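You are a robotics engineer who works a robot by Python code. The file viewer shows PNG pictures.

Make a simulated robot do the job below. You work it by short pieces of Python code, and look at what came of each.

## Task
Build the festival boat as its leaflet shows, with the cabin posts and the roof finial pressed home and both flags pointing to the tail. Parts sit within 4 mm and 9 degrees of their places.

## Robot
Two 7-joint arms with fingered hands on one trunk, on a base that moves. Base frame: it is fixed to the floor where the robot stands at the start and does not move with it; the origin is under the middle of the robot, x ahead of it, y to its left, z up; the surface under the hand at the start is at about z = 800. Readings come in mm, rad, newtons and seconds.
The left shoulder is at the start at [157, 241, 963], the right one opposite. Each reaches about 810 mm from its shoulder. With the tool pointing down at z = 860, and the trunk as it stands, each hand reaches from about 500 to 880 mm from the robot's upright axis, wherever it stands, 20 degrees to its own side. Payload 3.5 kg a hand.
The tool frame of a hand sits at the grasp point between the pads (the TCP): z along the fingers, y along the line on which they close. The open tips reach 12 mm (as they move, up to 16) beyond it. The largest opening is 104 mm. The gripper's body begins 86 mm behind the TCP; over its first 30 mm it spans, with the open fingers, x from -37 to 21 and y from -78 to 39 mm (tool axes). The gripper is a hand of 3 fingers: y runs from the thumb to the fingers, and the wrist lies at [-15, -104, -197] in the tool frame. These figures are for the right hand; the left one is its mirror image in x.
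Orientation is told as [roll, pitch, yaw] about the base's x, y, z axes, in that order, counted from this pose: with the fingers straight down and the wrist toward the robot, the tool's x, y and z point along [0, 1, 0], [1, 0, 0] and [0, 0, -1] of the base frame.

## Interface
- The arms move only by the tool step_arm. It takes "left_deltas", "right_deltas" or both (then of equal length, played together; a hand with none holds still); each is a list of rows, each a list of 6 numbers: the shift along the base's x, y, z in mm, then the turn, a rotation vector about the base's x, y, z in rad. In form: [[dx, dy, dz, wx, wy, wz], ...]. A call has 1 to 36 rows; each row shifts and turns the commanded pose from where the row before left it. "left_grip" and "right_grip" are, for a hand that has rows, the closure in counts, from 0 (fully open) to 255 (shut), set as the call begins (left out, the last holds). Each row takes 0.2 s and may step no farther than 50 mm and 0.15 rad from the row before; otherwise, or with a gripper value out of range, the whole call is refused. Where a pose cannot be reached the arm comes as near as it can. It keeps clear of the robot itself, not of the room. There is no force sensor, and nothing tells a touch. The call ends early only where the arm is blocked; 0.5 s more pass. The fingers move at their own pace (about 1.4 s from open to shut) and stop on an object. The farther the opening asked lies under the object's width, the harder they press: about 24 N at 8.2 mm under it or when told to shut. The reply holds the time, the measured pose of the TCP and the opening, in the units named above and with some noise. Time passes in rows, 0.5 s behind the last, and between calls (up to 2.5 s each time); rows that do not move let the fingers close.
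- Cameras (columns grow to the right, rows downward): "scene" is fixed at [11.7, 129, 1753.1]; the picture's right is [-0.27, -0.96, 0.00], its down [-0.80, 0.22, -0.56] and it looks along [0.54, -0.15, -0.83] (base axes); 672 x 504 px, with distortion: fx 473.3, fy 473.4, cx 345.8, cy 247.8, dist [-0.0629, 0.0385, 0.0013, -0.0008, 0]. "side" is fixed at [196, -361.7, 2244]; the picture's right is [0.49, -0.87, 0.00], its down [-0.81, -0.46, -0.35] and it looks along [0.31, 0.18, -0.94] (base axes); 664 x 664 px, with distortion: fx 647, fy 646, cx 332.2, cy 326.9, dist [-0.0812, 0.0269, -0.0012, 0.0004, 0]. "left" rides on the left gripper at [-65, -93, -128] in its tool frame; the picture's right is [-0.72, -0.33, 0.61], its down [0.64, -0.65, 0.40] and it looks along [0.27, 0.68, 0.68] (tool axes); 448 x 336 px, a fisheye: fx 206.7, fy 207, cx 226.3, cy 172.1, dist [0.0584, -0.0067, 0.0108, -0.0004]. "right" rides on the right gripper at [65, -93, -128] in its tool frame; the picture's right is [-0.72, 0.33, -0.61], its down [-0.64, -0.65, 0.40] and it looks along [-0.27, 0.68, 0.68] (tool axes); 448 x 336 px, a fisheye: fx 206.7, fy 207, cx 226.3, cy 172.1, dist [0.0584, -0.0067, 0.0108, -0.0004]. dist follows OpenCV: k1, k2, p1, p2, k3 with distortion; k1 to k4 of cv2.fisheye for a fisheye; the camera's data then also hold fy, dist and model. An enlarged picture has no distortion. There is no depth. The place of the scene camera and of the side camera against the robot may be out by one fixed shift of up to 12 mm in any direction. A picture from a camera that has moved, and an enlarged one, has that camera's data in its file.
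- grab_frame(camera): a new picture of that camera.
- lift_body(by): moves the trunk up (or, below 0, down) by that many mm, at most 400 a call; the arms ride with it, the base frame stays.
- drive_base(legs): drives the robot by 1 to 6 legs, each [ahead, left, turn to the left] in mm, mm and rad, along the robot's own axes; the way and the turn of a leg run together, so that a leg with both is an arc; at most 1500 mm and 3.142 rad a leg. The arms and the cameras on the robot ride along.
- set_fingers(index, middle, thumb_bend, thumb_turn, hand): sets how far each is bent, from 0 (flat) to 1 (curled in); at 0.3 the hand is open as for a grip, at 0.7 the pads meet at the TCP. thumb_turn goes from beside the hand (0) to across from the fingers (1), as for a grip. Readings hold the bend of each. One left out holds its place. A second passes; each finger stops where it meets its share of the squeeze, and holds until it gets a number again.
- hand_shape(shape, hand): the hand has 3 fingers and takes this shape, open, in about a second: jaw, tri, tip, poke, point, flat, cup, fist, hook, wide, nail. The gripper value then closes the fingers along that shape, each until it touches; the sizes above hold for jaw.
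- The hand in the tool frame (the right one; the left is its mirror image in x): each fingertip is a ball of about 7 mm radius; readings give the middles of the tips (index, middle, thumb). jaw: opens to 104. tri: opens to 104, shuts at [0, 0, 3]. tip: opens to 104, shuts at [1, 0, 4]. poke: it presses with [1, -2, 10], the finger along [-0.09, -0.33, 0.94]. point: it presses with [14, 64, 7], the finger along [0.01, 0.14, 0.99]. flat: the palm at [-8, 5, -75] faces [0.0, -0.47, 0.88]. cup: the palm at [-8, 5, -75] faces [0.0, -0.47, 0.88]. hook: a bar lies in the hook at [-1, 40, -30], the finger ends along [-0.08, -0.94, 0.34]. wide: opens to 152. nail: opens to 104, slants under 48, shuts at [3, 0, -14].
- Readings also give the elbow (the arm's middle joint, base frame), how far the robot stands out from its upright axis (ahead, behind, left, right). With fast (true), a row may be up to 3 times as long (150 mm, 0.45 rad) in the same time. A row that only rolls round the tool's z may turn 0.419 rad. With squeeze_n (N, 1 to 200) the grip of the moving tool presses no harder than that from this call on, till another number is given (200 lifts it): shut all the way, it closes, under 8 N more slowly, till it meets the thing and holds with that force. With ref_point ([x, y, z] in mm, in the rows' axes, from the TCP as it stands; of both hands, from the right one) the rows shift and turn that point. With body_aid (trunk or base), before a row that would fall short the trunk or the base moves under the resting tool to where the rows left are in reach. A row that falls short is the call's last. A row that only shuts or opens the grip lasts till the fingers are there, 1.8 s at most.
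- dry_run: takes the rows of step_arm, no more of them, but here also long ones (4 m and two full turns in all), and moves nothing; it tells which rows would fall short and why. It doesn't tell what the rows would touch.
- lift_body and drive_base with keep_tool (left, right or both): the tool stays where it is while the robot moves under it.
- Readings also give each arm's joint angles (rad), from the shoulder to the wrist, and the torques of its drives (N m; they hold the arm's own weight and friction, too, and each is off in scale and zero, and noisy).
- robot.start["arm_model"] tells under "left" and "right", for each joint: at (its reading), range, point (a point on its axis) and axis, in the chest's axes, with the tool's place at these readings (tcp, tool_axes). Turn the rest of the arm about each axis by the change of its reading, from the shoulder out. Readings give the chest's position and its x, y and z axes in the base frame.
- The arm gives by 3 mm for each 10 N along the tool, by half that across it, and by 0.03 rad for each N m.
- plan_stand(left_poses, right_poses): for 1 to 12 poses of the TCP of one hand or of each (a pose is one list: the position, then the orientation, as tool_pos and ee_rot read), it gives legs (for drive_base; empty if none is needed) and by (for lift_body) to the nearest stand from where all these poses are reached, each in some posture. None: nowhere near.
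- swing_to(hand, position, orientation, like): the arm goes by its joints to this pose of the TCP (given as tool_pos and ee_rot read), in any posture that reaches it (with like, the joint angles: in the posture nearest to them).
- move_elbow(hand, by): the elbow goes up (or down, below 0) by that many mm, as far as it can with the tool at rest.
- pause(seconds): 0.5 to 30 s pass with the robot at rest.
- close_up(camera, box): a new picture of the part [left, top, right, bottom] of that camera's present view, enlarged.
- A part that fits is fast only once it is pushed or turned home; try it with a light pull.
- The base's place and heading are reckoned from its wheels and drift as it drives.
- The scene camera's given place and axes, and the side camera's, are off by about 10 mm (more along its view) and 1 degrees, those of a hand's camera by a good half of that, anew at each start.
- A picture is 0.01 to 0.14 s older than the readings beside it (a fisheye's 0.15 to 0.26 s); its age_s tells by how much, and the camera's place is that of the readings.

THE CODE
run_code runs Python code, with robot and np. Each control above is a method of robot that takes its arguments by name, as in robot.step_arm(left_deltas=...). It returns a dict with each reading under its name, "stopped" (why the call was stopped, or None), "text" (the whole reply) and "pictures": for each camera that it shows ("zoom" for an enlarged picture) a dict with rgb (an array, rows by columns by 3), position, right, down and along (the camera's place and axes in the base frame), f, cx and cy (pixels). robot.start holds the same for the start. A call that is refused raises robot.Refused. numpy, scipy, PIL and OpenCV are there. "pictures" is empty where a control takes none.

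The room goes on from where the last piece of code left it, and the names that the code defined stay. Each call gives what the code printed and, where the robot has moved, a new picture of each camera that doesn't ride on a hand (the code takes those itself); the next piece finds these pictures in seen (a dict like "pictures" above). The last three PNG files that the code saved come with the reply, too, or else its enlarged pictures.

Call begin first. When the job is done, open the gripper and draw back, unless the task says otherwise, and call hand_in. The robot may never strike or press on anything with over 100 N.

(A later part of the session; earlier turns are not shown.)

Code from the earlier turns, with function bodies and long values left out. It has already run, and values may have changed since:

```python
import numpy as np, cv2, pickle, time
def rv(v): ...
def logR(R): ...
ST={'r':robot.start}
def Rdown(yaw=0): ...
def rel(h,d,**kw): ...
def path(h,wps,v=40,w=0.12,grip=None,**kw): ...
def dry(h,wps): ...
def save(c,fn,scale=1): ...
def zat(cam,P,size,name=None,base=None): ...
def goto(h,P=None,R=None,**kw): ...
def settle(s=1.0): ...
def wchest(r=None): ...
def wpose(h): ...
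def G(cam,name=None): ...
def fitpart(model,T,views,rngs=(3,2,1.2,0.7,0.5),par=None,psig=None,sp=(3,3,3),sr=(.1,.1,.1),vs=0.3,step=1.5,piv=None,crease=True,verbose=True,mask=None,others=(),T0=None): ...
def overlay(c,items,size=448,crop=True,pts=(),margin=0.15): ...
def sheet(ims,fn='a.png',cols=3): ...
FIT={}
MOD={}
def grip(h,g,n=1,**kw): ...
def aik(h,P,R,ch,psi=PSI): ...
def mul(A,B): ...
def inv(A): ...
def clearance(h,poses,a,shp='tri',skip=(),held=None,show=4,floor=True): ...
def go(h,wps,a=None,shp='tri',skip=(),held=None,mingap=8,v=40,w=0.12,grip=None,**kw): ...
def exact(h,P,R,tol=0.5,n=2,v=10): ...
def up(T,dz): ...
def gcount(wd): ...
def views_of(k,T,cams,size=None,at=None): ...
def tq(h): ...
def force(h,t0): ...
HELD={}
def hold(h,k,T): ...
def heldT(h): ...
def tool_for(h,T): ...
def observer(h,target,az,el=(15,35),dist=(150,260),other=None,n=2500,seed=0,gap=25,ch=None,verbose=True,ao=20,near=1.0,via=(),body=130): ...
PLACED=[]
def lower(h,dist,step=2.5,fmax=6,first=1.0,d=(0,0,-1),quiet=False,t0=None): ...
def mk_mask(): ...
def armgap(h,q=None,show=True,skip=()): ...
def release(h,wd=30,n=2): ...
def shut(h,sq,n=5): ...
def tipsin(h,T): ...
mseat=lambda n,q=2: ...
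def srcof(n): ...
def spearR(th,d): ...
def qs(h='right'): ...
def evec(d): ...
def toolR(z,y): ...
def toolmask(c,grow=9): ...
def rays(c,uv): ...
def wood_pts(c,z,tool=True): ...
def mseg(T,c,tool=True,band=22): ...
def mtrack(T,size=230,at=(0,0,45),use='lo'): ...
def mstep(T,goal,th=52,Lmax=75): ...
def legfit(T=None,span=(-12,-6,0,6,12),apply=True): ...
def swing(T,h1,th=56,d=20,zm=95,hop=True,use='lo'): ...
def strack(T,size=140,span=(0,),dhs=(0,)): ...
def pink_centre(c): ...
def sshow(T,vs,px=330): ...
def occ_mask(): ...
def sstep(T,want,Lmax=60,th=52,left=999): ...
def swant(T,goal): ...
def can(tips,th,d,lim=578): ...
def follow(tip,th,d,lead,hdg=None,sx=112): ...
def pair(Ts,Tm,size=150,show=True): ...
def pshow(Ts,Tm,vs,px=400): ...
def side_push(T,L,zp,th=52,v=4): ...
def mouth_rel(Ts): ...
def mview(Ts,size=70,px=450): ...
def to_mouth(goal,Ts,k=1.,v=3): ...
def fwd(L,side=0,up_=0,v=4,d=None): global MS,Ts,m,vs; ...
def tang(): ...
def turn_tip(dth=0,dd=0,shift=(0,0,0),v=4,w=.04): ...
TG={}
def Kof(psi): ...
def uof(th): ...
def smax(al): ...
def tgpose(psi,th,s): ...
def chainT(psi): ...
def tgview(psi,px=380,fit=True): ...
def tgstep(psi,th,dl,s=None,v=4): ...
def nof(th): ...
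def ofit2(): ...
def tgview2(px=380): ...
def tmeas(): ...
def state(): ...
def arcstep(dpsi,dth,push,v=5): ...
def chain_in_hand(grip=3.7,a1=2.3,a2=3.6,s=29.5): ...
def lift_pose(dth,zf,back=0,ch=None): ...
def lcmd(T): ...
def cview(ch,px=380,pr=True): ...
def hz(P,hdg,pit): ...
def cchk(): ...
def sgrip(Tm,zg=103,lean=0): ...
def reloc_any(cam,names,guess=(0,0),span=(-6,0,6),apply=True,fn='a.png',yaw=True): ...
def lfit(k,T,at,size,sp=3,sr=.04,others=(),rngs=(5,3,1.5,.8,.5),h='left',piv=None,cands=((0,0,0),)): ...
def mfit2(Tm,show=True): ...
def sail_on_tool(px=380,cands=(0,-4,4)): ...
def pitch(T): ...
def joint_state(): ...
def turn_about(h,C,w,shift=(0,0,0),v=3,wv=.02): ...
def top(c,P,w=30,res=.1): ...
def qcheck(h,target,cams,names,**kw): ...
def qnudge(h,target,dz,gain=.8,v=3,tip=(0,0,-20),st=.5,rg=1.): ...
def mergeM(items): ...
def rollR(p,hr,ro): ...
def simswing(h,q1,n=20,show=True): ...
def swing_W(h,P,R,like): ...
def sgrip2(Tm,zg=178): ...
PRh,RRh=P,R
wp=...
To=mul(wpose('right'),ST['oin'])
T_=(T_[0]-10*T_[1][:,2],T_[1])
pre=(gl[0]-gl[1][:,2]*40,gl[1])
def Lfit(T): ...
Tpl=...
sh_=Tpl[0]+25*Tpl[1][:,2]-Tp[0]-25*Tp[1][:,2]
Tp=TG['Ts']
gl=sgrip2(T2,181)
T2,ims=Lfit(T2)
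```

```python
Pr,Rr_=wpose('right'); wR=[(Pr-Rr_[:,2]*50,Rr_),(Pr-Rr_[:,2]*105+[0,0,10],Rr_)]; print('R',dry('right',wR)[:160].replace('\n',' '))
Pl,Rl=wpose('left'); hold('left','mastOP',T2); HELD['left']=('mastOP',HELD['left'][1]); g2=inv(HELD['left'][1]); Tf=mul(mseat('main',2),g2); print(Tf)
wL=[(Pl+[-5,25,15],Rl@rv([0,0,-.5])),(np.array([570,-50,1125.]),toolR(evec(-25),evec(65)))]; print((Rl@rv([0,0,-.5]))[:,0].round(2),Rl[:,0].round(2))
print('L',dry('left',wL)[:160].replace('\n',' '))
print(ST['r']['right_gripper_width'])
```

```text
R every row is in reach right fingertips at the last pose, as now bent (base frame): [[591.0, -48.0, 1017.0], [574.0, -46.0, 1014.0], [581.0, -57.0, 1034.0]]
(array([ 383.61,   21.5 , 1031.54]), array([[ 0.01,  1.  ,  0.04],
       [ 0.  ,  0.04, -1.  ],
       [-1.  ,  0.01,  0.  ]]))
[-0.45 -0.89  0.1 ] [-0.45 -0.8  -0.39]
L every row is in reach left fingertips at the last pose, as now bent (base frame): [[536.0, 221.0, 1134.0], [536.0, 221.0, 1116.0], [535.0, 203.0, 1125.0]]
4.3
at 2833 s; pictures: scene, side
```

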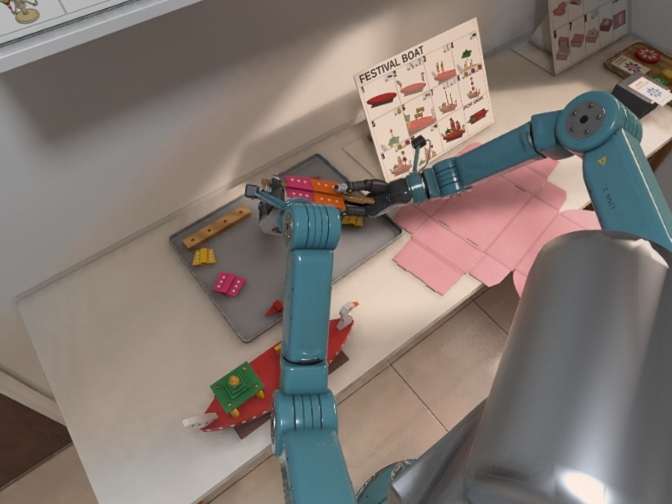

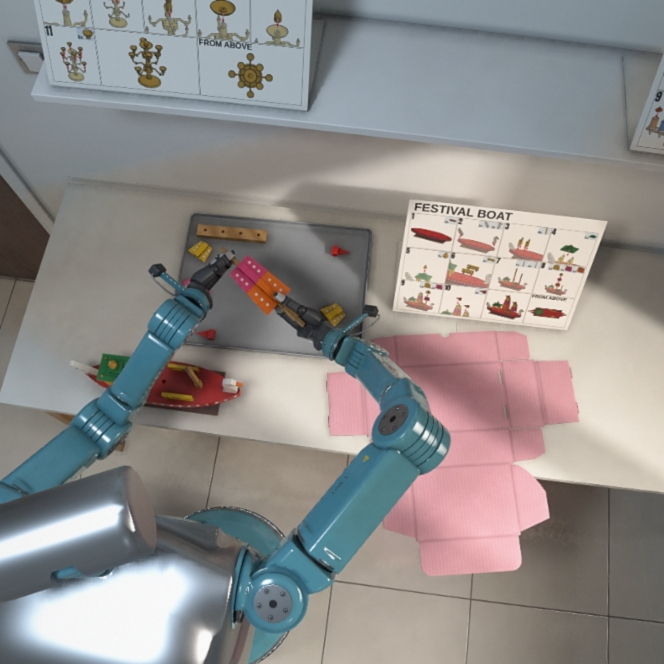

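```python
To=mul(wpose('right'),ST['oin'])
grip('right',gcount(30),n=3); settle(.5); print(ST['r']['right_fingertips'],ST['r']['left_fingertips'])
vs=views_of('orange',To,['right'],110); To2,i=fitpart(MOD['orange'],To,vs,rngs=(8,5,3,1.5,.8,.5),sp=(6,6,6),sr=(.1,.1,.1),mask=mk_mask(),verbose=False,vs=.01)
print('orange moved',Rr_.T@(To2[0]-To[0]),np.degrees(Rr_.T@logR(To2[1]@To[1].T)).round(1),i['inl'],i['nvis'],np.round(tipsin('right',To2),1).tolist())
sheet([overlay(vs[0],[(MOD['orange'],To2)],450,crop=False),overlay(zat('left',T2[0]+178*T2[1][:,2],80),[(MOD['mastL'],T2)],450,crop=False)])
```

```text
[[9.2, 22.1, 4.1], [-7.1, 22.3, 3.7], [0.2, -22.9, 2.3]] [[-8.9, 8.8, 3.6], [8.4, 9.0, 4.2], [-0.1, -9.5, 2.9]]
orange moved [ 1.44 -0.51 -1.59] [-8.3 -2.4 -3.9] [104] [314] [[-19.4, 14.0, 17.3], [-20.7, -2.2, 16.4], [24.1, 2.5, 8.5]]
at 2835 s; pictures: scene, side, a.png
```

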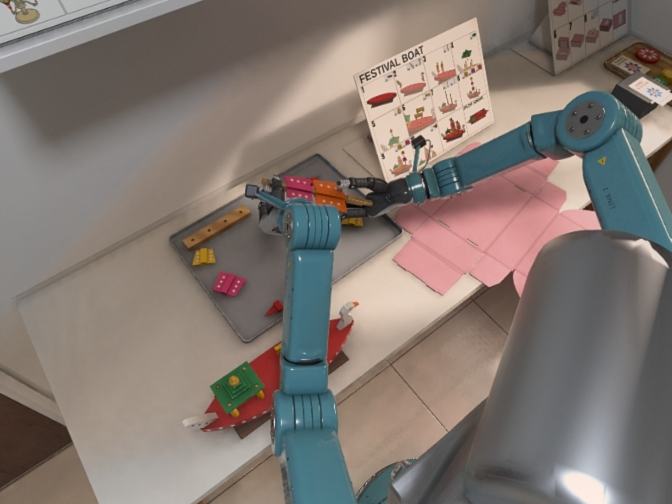

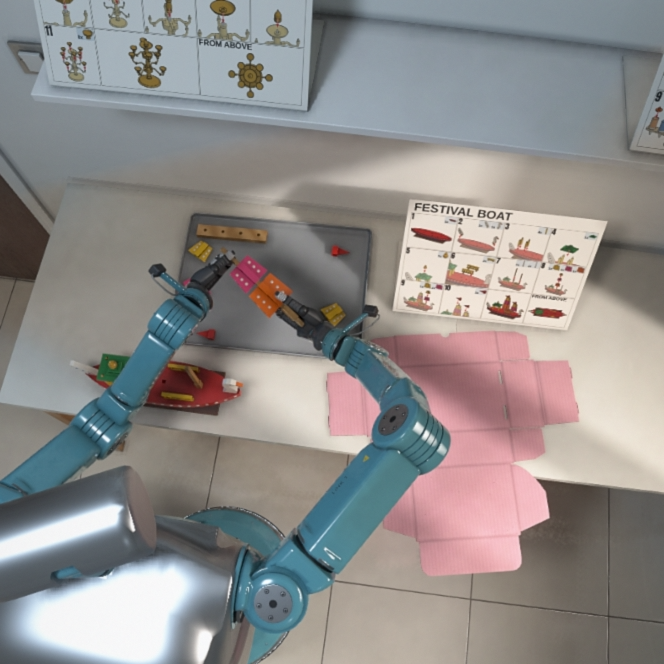

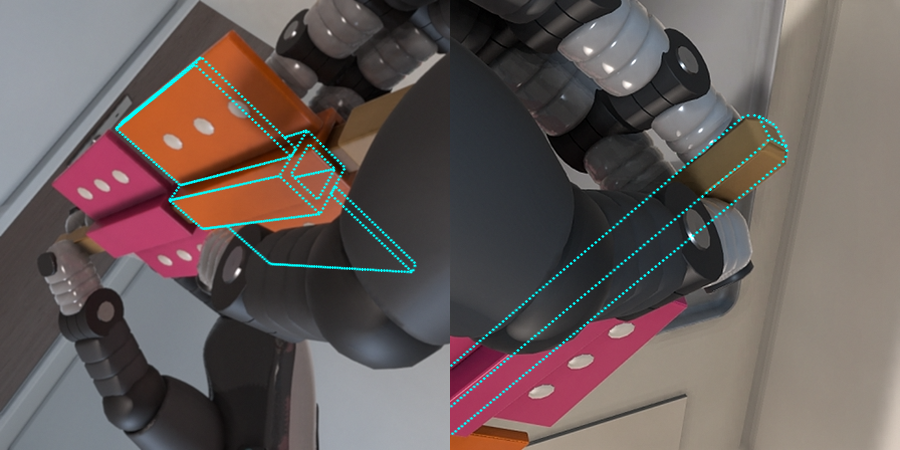

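```python
best=None; vs=views_of('orange',To,['right','side','scene'],120)
for dz in (-6,-12):
  for dy in (2,6,10,14):
    Q=rv(Rr_[:,0]*dy/140); C=T2[0]+181*T2[1][:,2]; T0=(C+Q@(To[0]+dz*To[1][:,2]-C),Q@To[1])
    T3,i=fitpart(MOD['orange'],T0,vs,rngs=(4,2.5,1.5,.8,.5),sp=(3,3,3),sr=(.05,.05,.08),mask=mk_mask(),verbose=False,vs=[.01,1.5,1.5])
    if best is None or sum(i['inl'])>sum(best[1]['inl']): best=(T3,i)
To2,i=best; print('orange moved',Rr_.T@(To2[0]-To[0]),np.degrees(Rr_.T@logR(To2[1]@To[1].T)).round(1),i['inl'],i['nvis'],np.round(tipsin('right',To2),1).tolist())
sheet([overlay(v,[(MOD['orange'],(To2[0]+s,To2[1]))],450,crop=False) for v,s in zip(vs,i['sh'])])
```

```text
orange moved [ 0.78  5.19 -8.19] [ 0.4 -0.2 -4.8] [179, 260, 259] [340, 388, 353] [[-16.3, 13.5, 21.1], [-17.3, -2.7, 19.6], [28.2, 2.3, 18.8]]
at 2835 s; pictures: a.png
```

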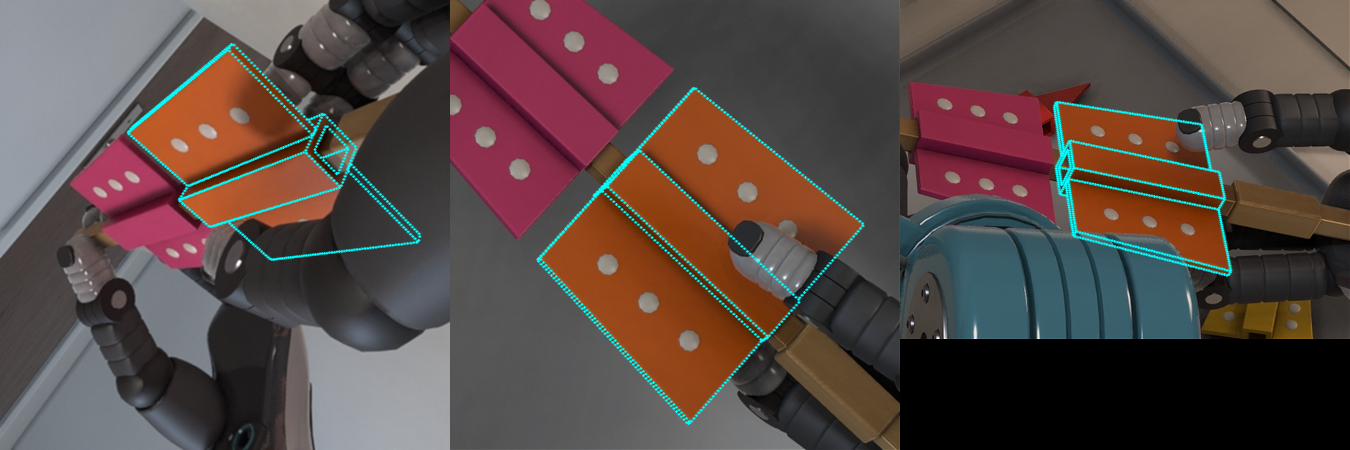

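```python
release('right',60,n=2); Pr,Rr_=wpose('right'); path('right',[(Pr-Rr_[:,2]*12,Rr_)],v=4)
path('right',[(Pr-Rr_[:,2]*50,Rr_),(Pr-Rr_[:,2]*105+[0,0,10],Rr_)],v=14)
wL=[(np.array([570,-50,1125.]),toolR(evec(-25),evec(65)))]
go('left',wL,a=12,held=HELD['left'],v=10,w=.05); settle(.8); qs('left')
MOD['mastOP']=mergeM([(MOD['mastL'],0),(MOD['orange'],34.7),(MOD['pink2'],94.3)])
def Lfit2(T,cams=('left','side','scene'),pic=True):
    oth=[(MOD['pink2'],(T[0]+94.3*T[1][:,2],T[1])),(MOD['orange'],(T[0]+34.7*T[1][:,2],T[1]))]
    vs=views_of('mastL',T,['left'],60,(0,0,180))+views_of('mastL',T,list(cams),110,(0,0,10)); best=None
    for o in ((0,0),(.03,0),(-.03,0),(0,.03),(0,-.03)):
        R=T[1]@rv([o[0],o[1],0]); T0=(T[0]+(T[1]-R)[:,2]*181,R)
        T2,i=fitpart(MOD['mastL'],T0,vs,rngs=(4,2.5,1.5,.8,.5),sp=(1.5,1.5,1.5),sr=(.03,.03,.06),mask=mk_mask(),verbose=False,vs=[.01 if v['cam']=='left' else 1. for v in vs],step=1.,others=oth,piv=(0,0,181))
        if best is None or sum(i['inl'])>sum(best[1]['inl']): best=(T2,i)
        if sum(i['inl'])>.65*sum(i['nvis']): break
    T2,i=best; print('  foot moved',(T2[0]-T[0]).round(1),np.degrees(logR(T2[1]@T[1].T)).round(1),i['inl'],i['nvis'],'tips',np.round(tipsin('left',T2),1).tolist())
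    if pic: sheet([overlay(v,[(MOD['mastL'],(T2[0]+s,T2[1]))],380,crop=False) for v,s in zip(vs,i['sh'])],cols=4)
    return T2
T2=Lfit2(heldT('left')); hold('left','mastOP',T2)
```

```text
gaps: mastS 74.6 (palm @10), floor 118.1 (part @9), swan inf (index @0)
 q [ 0.96  0.21 -1.1   1.73 -0.65 -1.44  2.82] elb [ 236.  197. 1040.] tcp [ 571.4  -51.1 1124.2] chest [ -15. -100. 1230.] [-323.0, 431.0] [644.0, 240.0, 342.0, 509.0]
  foot moved [ 2.3  0.5 -0.2] [ 0.3 -0.5  1.6] [60, 133, 138, 0] [76, 155, 154, 0] tips [[-9.1, 1.3, 190.6], [-9.8, 1.9, 172.3], [8.7, 1.5, 181.3]]
at 2845 s; pictures: scene, side, a.png
```

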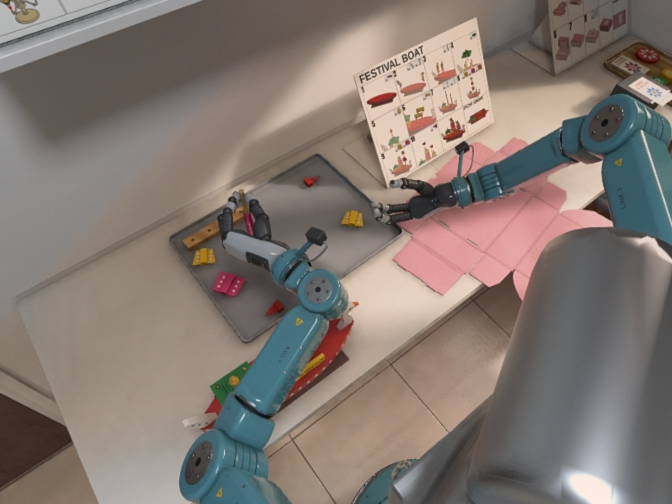

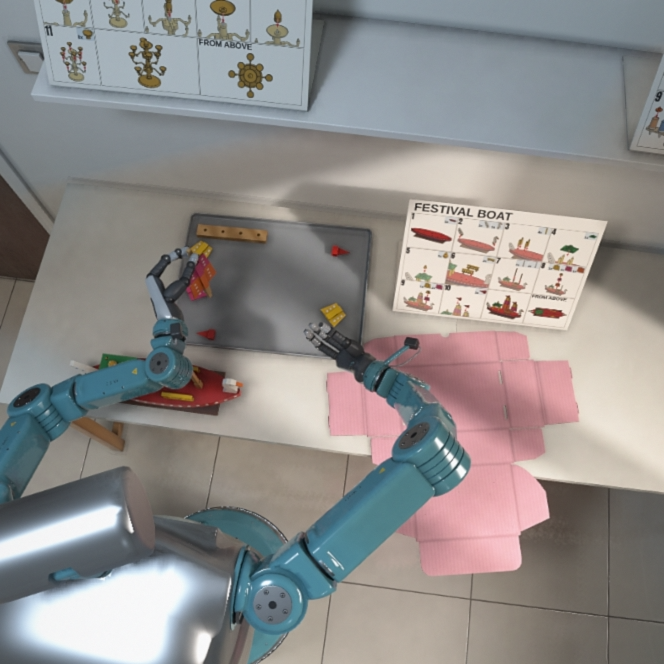

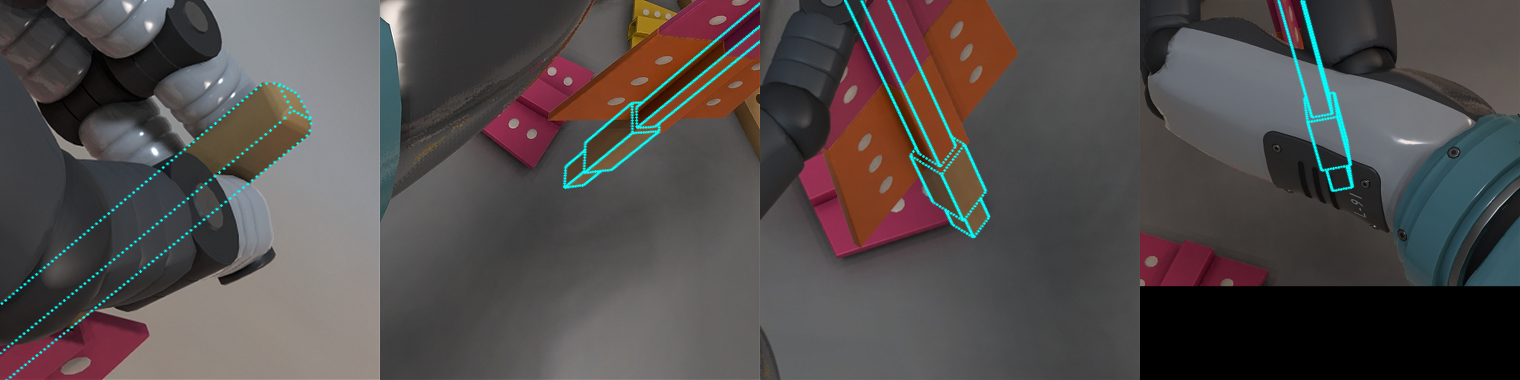

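```python
Tf=tool_for('left',mseat('main',2)); ps=[(Tf[0]+[0,0,dz],Tf[1]) for dz in np.arange(0,130,4)]
clearance('left',ps,12,held=HELD['left'],skip=('hull',)); print(np.unique(MOD['orange']['V'][:,1].round(1)))
done=False
for P,R in ((np.array([430,-380,1120.]),Rdown(20)),(np.array([430,-380,1120.]),spearR(20,50)),(np.array([400,-420,1150.]),spearR(0,60))):
    Q,m_,el,w_=aik('right',P,R,wchest()); n=len(Q)//4; c=[]
    for j in np.nonzero(m_[:2*n]>.3)[0]:
        ps,mp,lo,hi=simswing('right',Q[j],n=10); c.append((np.abs(Q[j]-np.array(ST['r']['right_joint angles'])).sum(),j,lo[2],clearance('right',ps,37,show=0)))
    c=[t for t in sorted(c) if t[2]>min(P[2],wpose('right')[0][2])-35 and t[3]>60]; print(len(c))
    for t in c[:6:2]:
        try: swing_W('right',P,R,Q[t[1]]); done=True; break
        except robot.Refused as e: print(Q[t[1]].round(1),e)
    if done: break
qs()
```

```text
gaps: roof 13.9 (part @5), rail1 24.0 (part @0), rail2 24.0 (part @3), post0 25.5 (part @0)
[-37.9 -32.9  -6.9  -4.6   4.6   6.9  32.9  37.9]
16
 q [ 1.21  1.09 -0.67  2.05 -1.86  1.52 -2.68] elb [ 162. -582. 1177.] tcp [ 429.6 -378.5 1118.9] chest [ -15. -100. 1230.] [-323.0, 431.0] [645.0, 240.0, 342.0, 576.0]
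at 2850 s; pictures: scene, side
```

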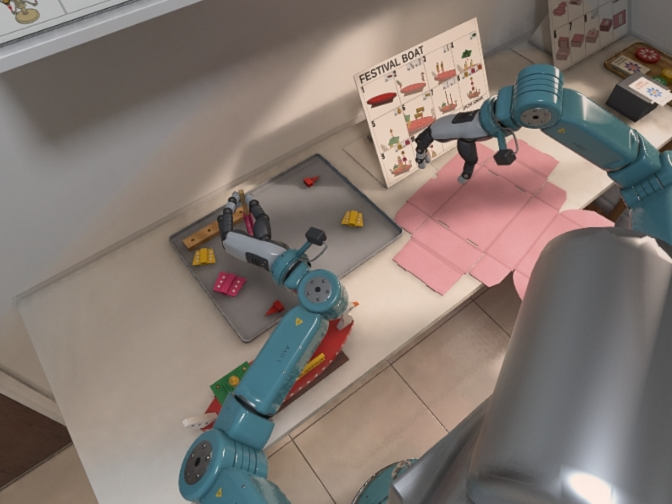

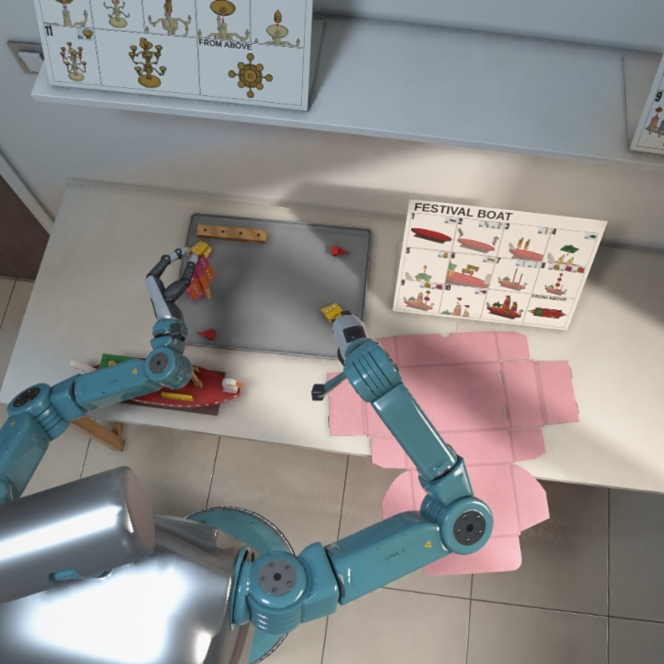

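```python
SL=mseat('main',2); Tf=tool_for('left',SL); print(Tf[1].round(2))
ob=observer('right',SL[0]+[0,0,8],(-140,-105),el=(28,45),dist=(190,300),other=[(Tf[0]+[0,0,dz],Tf[1]) for dz in (0,50,110)],gap=35)
wL=[(np.array([500,0,1140.]),toolR(evec(-70),evec(20))),(Tf[0]+[45,0,105],Tf[1]),(Tf[0]+[0,0,70],Tf[1])]
go('left',wL,a=12,held=HELD['left'],v=14,w=.06); qs('left'); armgap('left')
go('right',[ob],v=35,w=.12); settle(.6); armgap('right')
c=G('right'); save(overlay(c,[(MOD['mastOP'],heldT('left'))]+[(MOD[k],FIT[k]) for k in ('swan','rail1','rail2','mastS')],900,crop=False,pts=[SL[0]]),'a.png')
```

```text
[[ 0.    1.    0.01]
 [ 0.01  0.01 -1.  ]
 [-1.    0.   -0.01]]
 observer [ 285.57 -171.81  872.22] az,el [-120.01   34.12] d 295 margin 0.36 rot 0.64
 gaps: rail2 39.1 (part @13), rail1 39.1 (part @13), mastS 41.4 (part @13)
 q [ 0.6   1.19 -0.83  2.21  0.3   0.06  2.37] elb [  80.  428. 1110.] tcp [ 382.4   21.8 1101.3] chest [ -14. -100. 1222.] [-316.0, 438.0] [551.0, 240.0, 586.0, 575.0]
 arm left finial 157, roof 163, tail 163
 gaps: swan 32.6 (index @13), hull 42.1 (middle @15), floor 44.7 (middle @15)
 arm right swan 182, mastS 211, floor 214
at 2858 s; pictures: scene, side, a.png
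```

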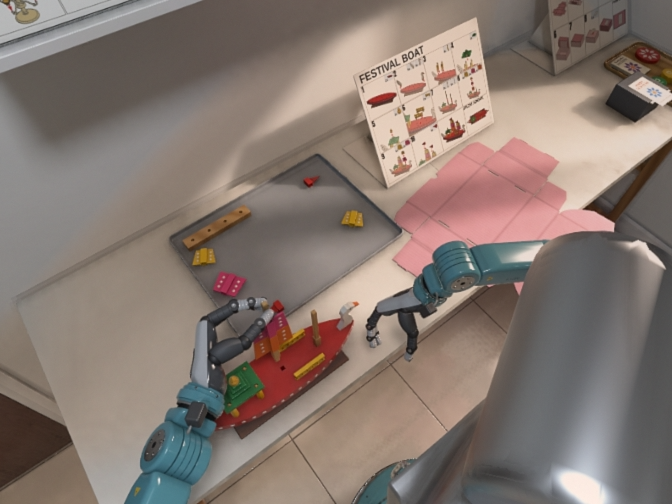

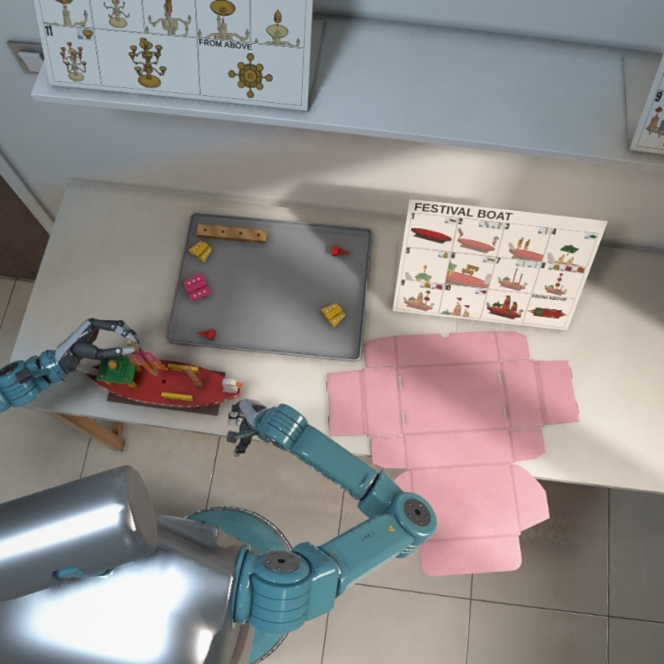

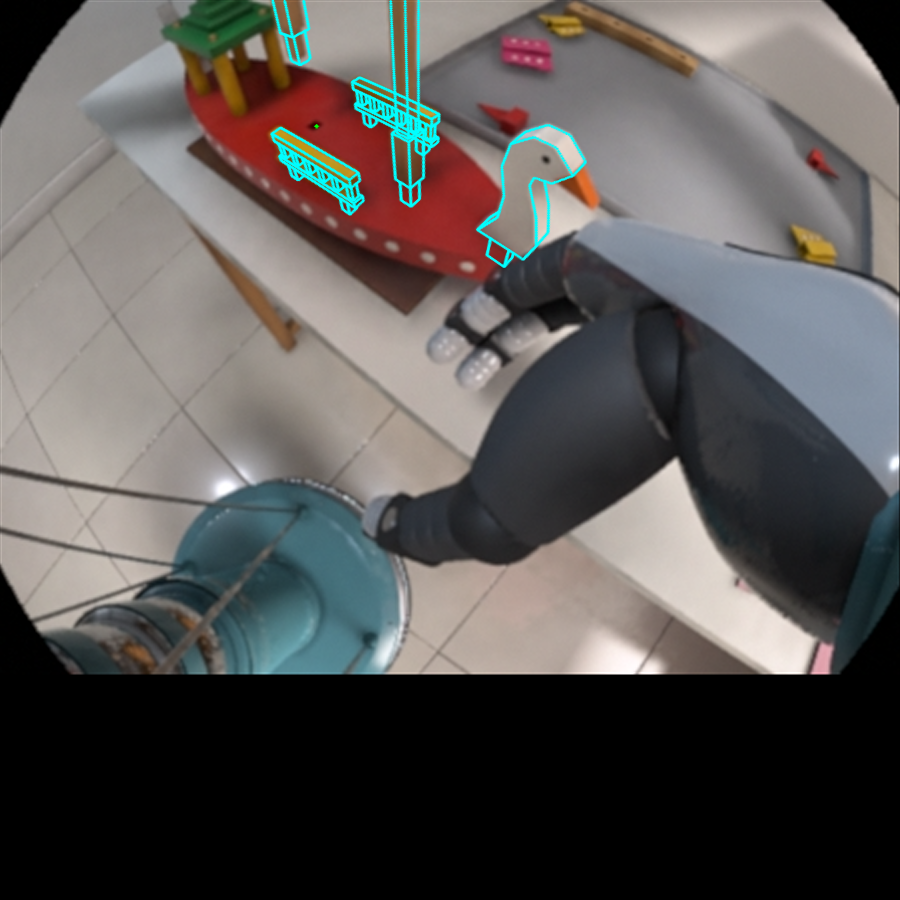

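```python
reloc_any('right',('rail1','rail2','swan'),(0,0),span=(-3,0,3),fn=None,yaw=False)
HELD['left']=('mastL',HELD['left'][1]); FIT['mastO']=FIT['orange']
Tf=tool_for('left',SL); goto('left',Tf[0]+[0,0,40],Tf[1],v=8,w=.03); settle(.5)
kw=dict(size=90,at=(0,0,5),px=380,rngs=(6,4,2.5,1.5,1,.7,.5),sp=(4,4,2),sr=(.02,.02,.06)); cams=['right','side','scene','left']
e,ang=qcheck('left',SL,cams,['main'],**kw); qs('left')
```

```text
rail1 [ 0.3  0.8 -0. ] q 0.32 n 77
   rail2 [-0.9  0.7 -0. ] q 0.37 n 122
   swan [-0.3  0.1  0. ] q 0.59 n 105
 yaw 0.00 deg, shift [ 0.3 -0.1] res [0.]
  t 2859.8 tip [ 0.93  4.24 39.57] ang [ 1.6 -0.3 -1. ] tips x [-9.3 -9.1  8.4] ['ri 121/193', 'si 130/382', 'sc 108
 q [ 0.53  1.15 -0.83  2.15  0.29  0.1   2.32] elb [  75.  423. 1098.] tcp [ 383.9   22.  1072.6] chest [ -14. -100. 1222.] [-316.0, 438.0] [490.0, 240.0, 581.0, 507.0]
at 2860 s; pictures: scene, side, a.png
```

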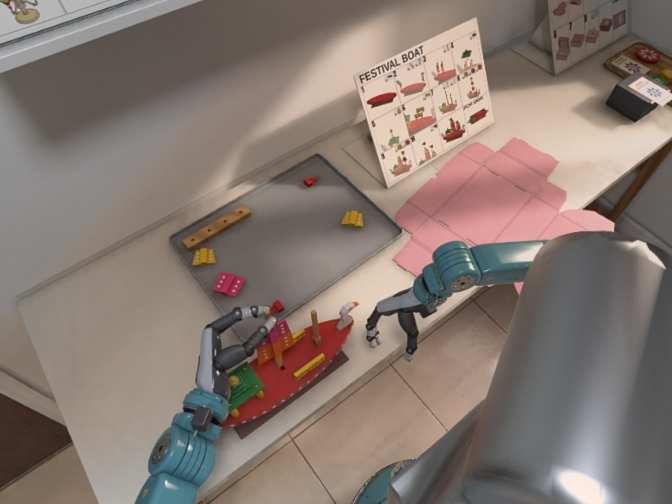

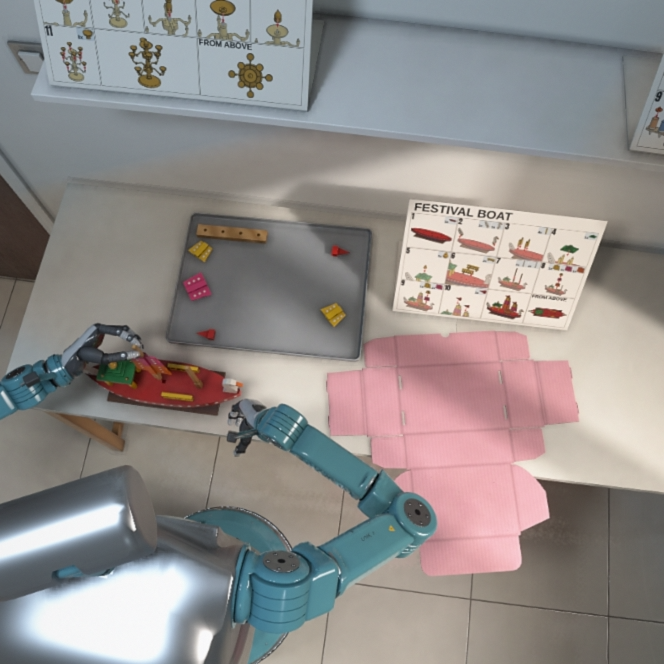

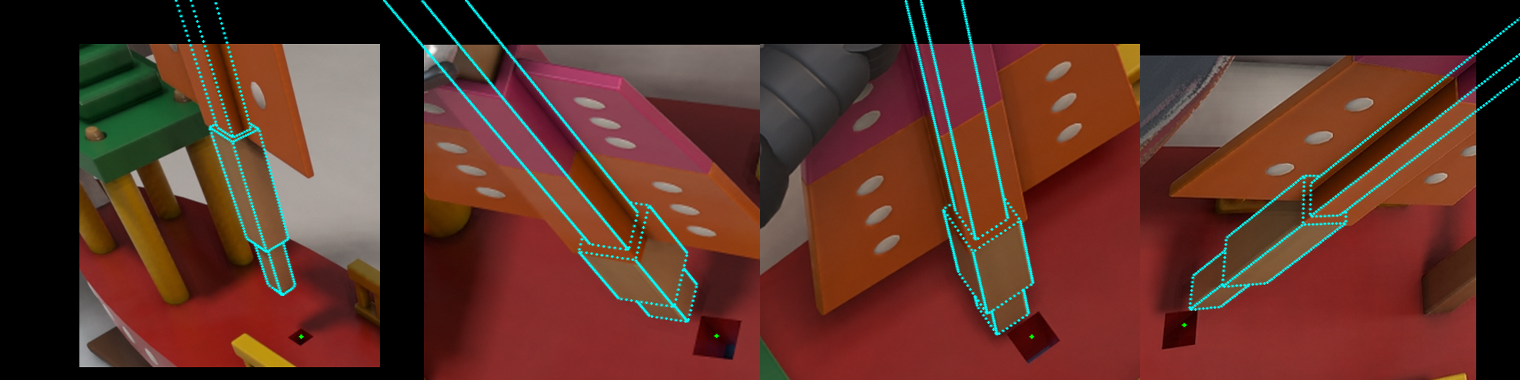

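```python
def tipsy(h): return np.round(np.array(tipsin(h,heldT(h)))[:,1],1)
qnudge('left',SL,26); e,ang=qcheck('left',SL,cams,['main'],**kw); print(tipsy('left'))
for it in range(5):
    qnudge('left',SL,22.0); e,ang=qcheck('left',SL,cams,['main'],**kw); print(tipsy('left'))
    if np.linalg.norm(e[:2])<.85 and np.abs(ang).max()<2.5: break
if np.linalg.norm(e[:2])<.85:
    t0=tq('left'); rel('left',[-e[0]*.5,-e[1]*.5,-(e[2]-18)],v=2); settle(.5); print(force('left',t0).round(1)); e,ang=qcheck('left',SL,cams,['main'],**kw); print(tipsy('left'))
```

```text
t 2861.3 tip [ 0.29  2.13 25.89] ang [ 0.  -0.3 -0.4] tips x [ -9.6 -10.3   9. ] ['ri 120/203', 'si 133/390', 'sc 116
[ 0.6  0.8 -0.7]
  t 2862.0 tip [ 2.72 -5.38 23.96] ang [-1.7 -1.2  0.3] tips x [-10.5 -10.9   8.3] ['ri 126/202', 'si 140/388', 'sc 102
[ 1.7  1.3 -0.2]
  t 2862.9 tip [ 1.64 -3.4  21.16] ang [-0.5 -0.1  0.1] tips x [-9.5 -9.8  9.3] ['ri 112/209', 'si 128/387', 'sc 114
[ 0.2 -0.3 -1.7]
  t 2863.6 tip [-0.    0.82 20.65] ang [-0.3 -0.1  0. ] tips x [ -9.9 -10.2   8.9] ['ri 114/206', 'si 128/390', 'sc 110
[ 0.1 -0.3 -1.8]
[-0.7  1.5  3.5]
  t 2864.9 tip [-0.33  1.48 19.99] ang [ 0.1 -0.3 -0.1] tips x [-10.1 -10.4   8.7] ['ri 115/200', 'si 131/387', 'sc 112
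[ 0.2 -0.1 -1.6]
at 2865 s; pictures: scene, side, a.png
```

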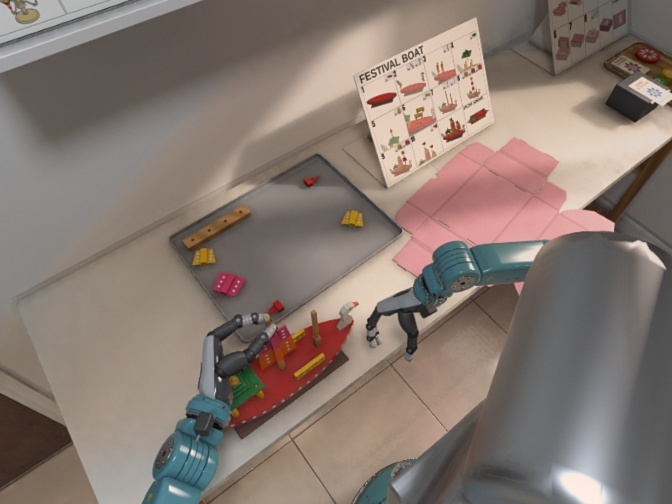

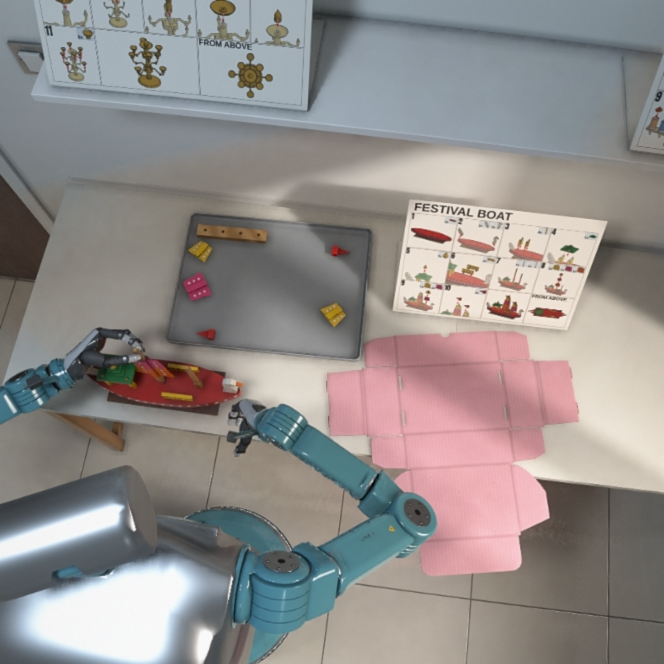

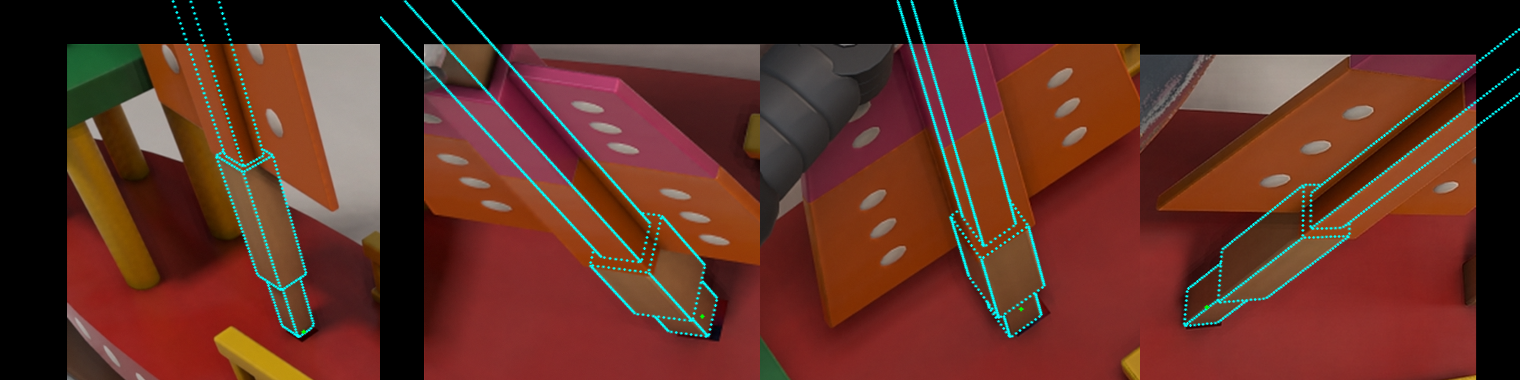

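```python
rel('left',[0,0,3.2],v=3); e,ang=qcheck('left',SL,cams,['main'],**kw); print(tipsy('left'),force('left',t0).round(1))
for it in range(4):
    if np.linalg.norm(e[:2])<.7: break
    qnudge('left',SL,21.5,gain=.7,rg=0); e,ang=qcheck('left',SL,cams,['main'],**kw); print(tipsy('left'))
if np.linalg.norm(e[:2])<.9:
    t0=tq('left'); rel('left',[-e[0]*.5,-e[1]*.5,-(e[2]-18.3)],v=2); settle(.5); print(force('left',t0).round(1)); e,ang=qcheck('left',SL,cams,['main'],**kw); print(tipsy('left'))
```

```text
t 2865.6 tip [-1.09  0.36 21.97] ang [-0.2 -0.1 -0.2] tips x [ -9.9 -10.2   8.3] ['ri 123/210', 'si 134/390', 'sc 113
[0.9 0.5 0.5] [-1.2  0.8 -0.1]
  t 2866.2 tip [-0.05 -0.44 22.07] ang [-0.3 -0.1 -0.1] tips x [-10.2 -10.5   8. ] ['ri 119/201', 'si 128/388', 'sc 112
[1.  0.6 0.5]
[ 1.2 -1.3  0.2]
  t 2867.6 tip [-0.08 -0.12 18.  ] ang [-0.2  0.1  0.1] tips x [-10.2 -10.6   8.5] ['ri 112/198', 'si 116/378', 'sc 102
[ 1.   0.5 -0.9]
at 2868 s; pictures: scene, side, a.png
```

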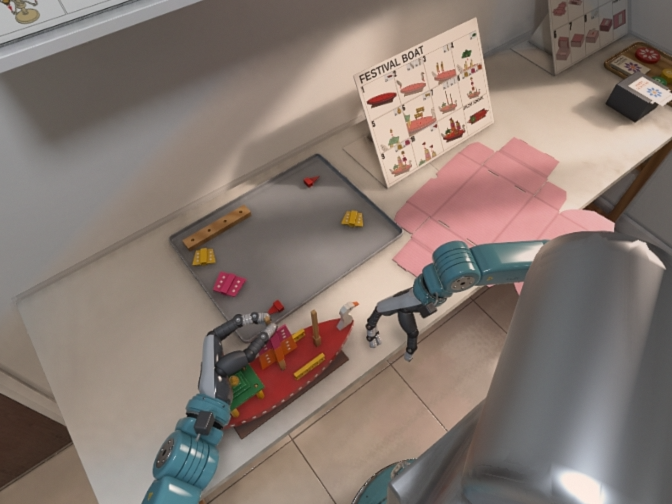

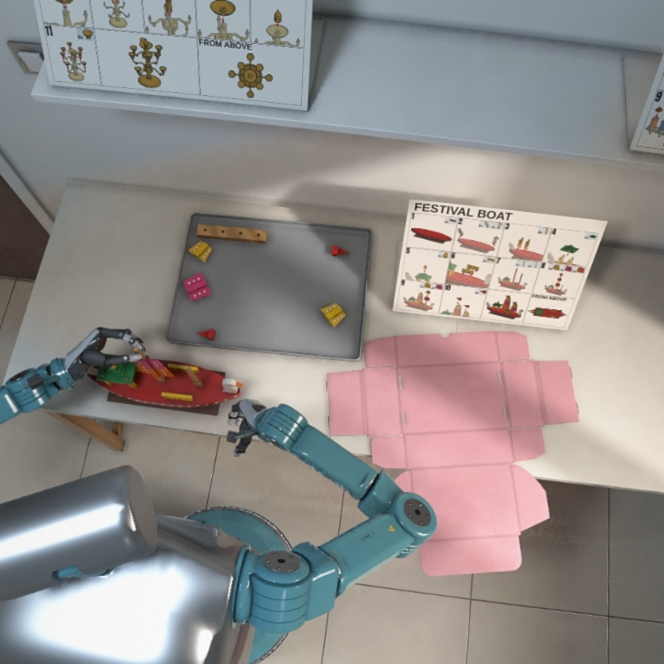

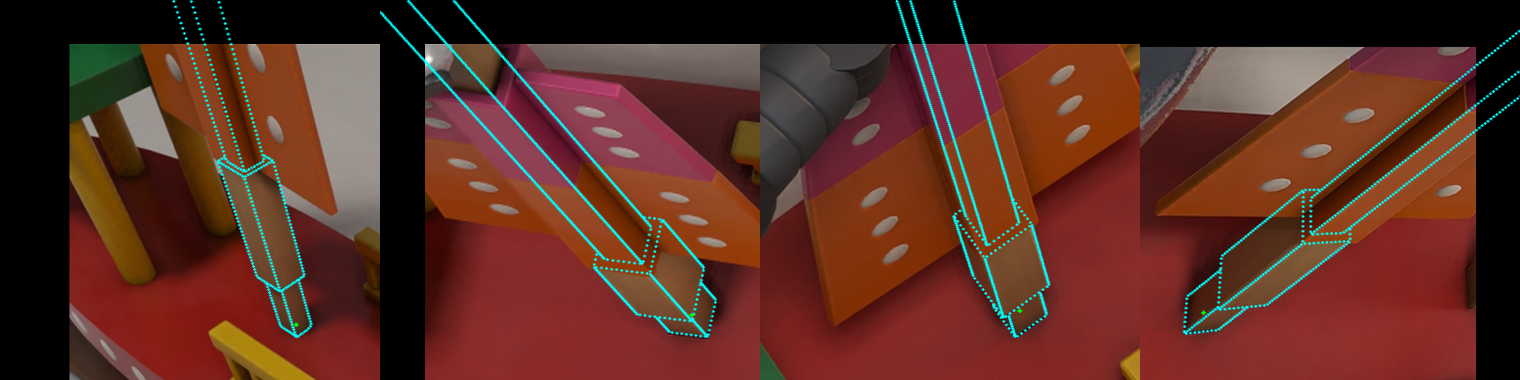

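```python
ok,done=lower('left',8,step=4,fmax=3,t0=t0); e,ang=qcheck('left',SL,cams,['main'],**kw); print(tipsy('left'))
if ok and e[2]<12:
    ok,done=lower('left',e[2]+1.0,step=3.7,fmax=3.5,t0=t0); e,ang=qcheck('left',SL,cams,['main'],**dict(kw,at=(0,0,15))); print(tipsy('left'))
```

```text
lower 4.0:[1.2, -0.9, 0.3] 8.0:[1.2, -0.9, 0.4]
 moved [-1.42  1.13 -8.2 ] cmd 8 F [ 1.04 -1.4  -0.15]
  t 2869.6 tip [-0.21 -0.   10.65] ang [-0.4 -0.1 -0.5] tips x [ -9.7 -10.    9.1] ['ri 93/180', 'si 108/362', 'sc 99/2
[ 0.4 -0.1 -1.3]
 lower 3.7:[1.5, -0.5, 0.6] 7.4:[1.3, -0.4, 0.6] 11.1:[1.5, -0.9, 0.3] 11.6:[1.7, -0.6, 1.5]
 moved [  0.92  -0.7  -10.65] cmd 11.646509155233389 F [ 1.43 -0.92  1.55]
  t 2873.1 tip [-0.32  0.03 -0.43] ang [-0.1  0.   0.5] tips x [-10.3  -9.6   8.2] ['ri 82/172', 'si 93/356', 'sc 81/28
[ 0.3  0.3 -1.1]
at 2873 s; pictures: scene, side, a.png
```

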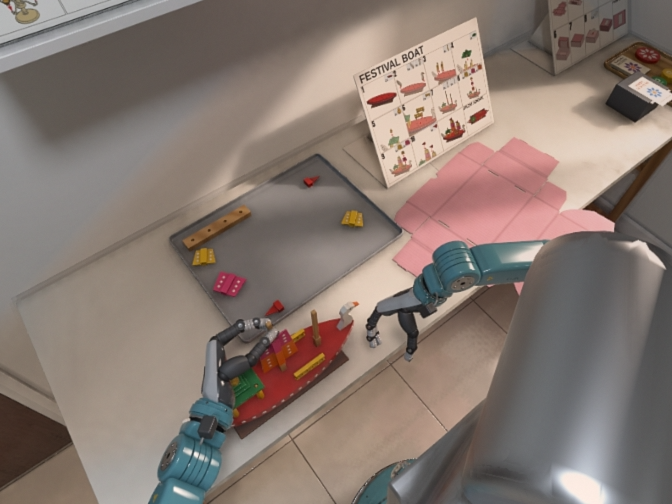

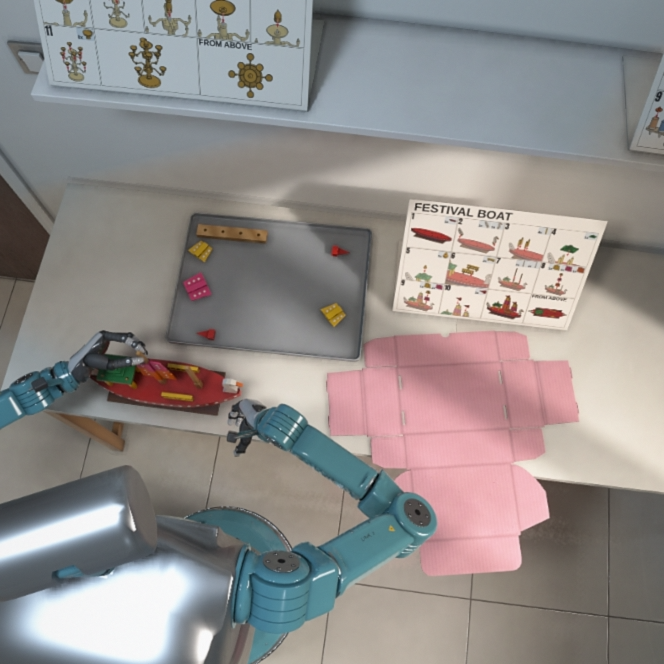

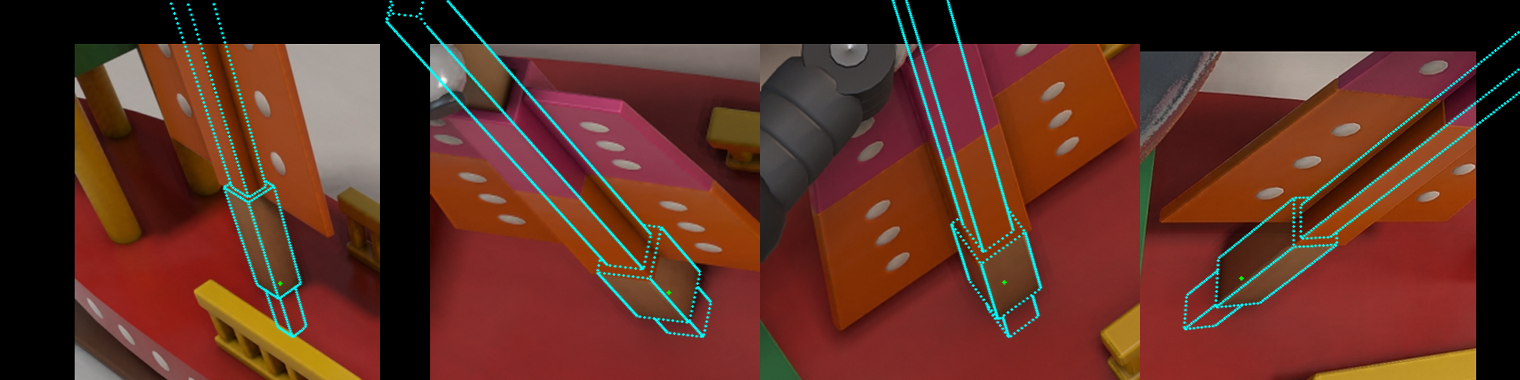

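```python
release('left',36,n=3); settle(.5); Pl,Rl=wpose('left'); path('left',[(Pl-Rl[:,2]*25,Rl),(Pl-Rl[:,2]*60+[0,0,40],Rl)],v=10); settle(.5)
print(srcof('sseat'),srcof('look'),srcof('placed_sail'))
FIT['mastL']=SL; FIT['orange']=up(SL,34.7); FIT['pink2']=up(SL,94.3); FIT['mastO']=(np.array([0,0,-500.]),np.eye(3))
for k in ('mastL','orange','pink2'):
    if k not in PLACED: PLACED.append(k)
def vfit(k,tg,cams=('side','scene','right'),size=None,sr=(.03,.03,.1),at=None):
    oth=[(MOD[o],FIT[o]) for o in PLACED if o!=k]; vs=views_of(k,tg,list(cams),size,at)
    T,i=fitpart(MOD[k],tg,vs,rngs=(4,2.5,1.5,.8,.5),sp=(2,2,2),sr=sr,mask=mk_mask(),verbose=False,vs=[.15 if v['cam'] in('side','scene') else .8 for v in vs],others=oth); 
    print('  %-7s off'%k,(T[0]-tg[0]).round(1),'deg',np.degrees(logR(T[1]@tg[1].T)).round(1),i['inl'],i['nvis']); FIT[k]=T
    return [overlay(v,[(MOD[k],(T[0]+s,T[1]))],330,crop=False) for v,s in zip(vs,i['sh'])]
ims=vfit('mastL',SL)+vfit('orange',up(SL,34.7))+vfit('pink2',up(SL,94.3)); sheet(ims)
```

```text
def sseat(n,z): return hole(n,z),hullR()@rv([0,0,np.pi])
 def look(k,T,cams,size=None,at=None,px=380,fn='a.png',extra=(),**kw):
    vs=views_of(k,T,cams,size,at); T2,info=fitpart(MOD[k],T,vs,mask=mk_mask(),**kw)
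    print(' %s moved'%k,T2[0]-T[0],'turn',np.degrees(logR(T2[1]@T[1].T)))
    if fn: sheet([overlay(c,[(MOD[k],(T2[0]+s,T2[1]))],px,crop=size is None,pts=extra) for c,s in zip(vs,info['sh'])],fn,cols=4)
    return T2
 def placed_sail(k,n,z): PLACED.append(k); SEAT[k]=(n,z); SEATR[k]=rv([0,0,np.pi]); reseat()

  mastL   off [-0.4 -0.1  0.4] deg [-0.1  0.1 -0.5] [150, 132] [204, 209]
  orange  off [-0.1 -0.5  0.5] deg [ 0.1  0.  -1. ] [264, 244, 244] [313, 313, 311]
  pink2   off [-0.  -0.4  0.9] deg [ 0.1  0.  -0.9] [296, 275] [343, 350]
at 2878 s; pictures: scene, side, a.png
```

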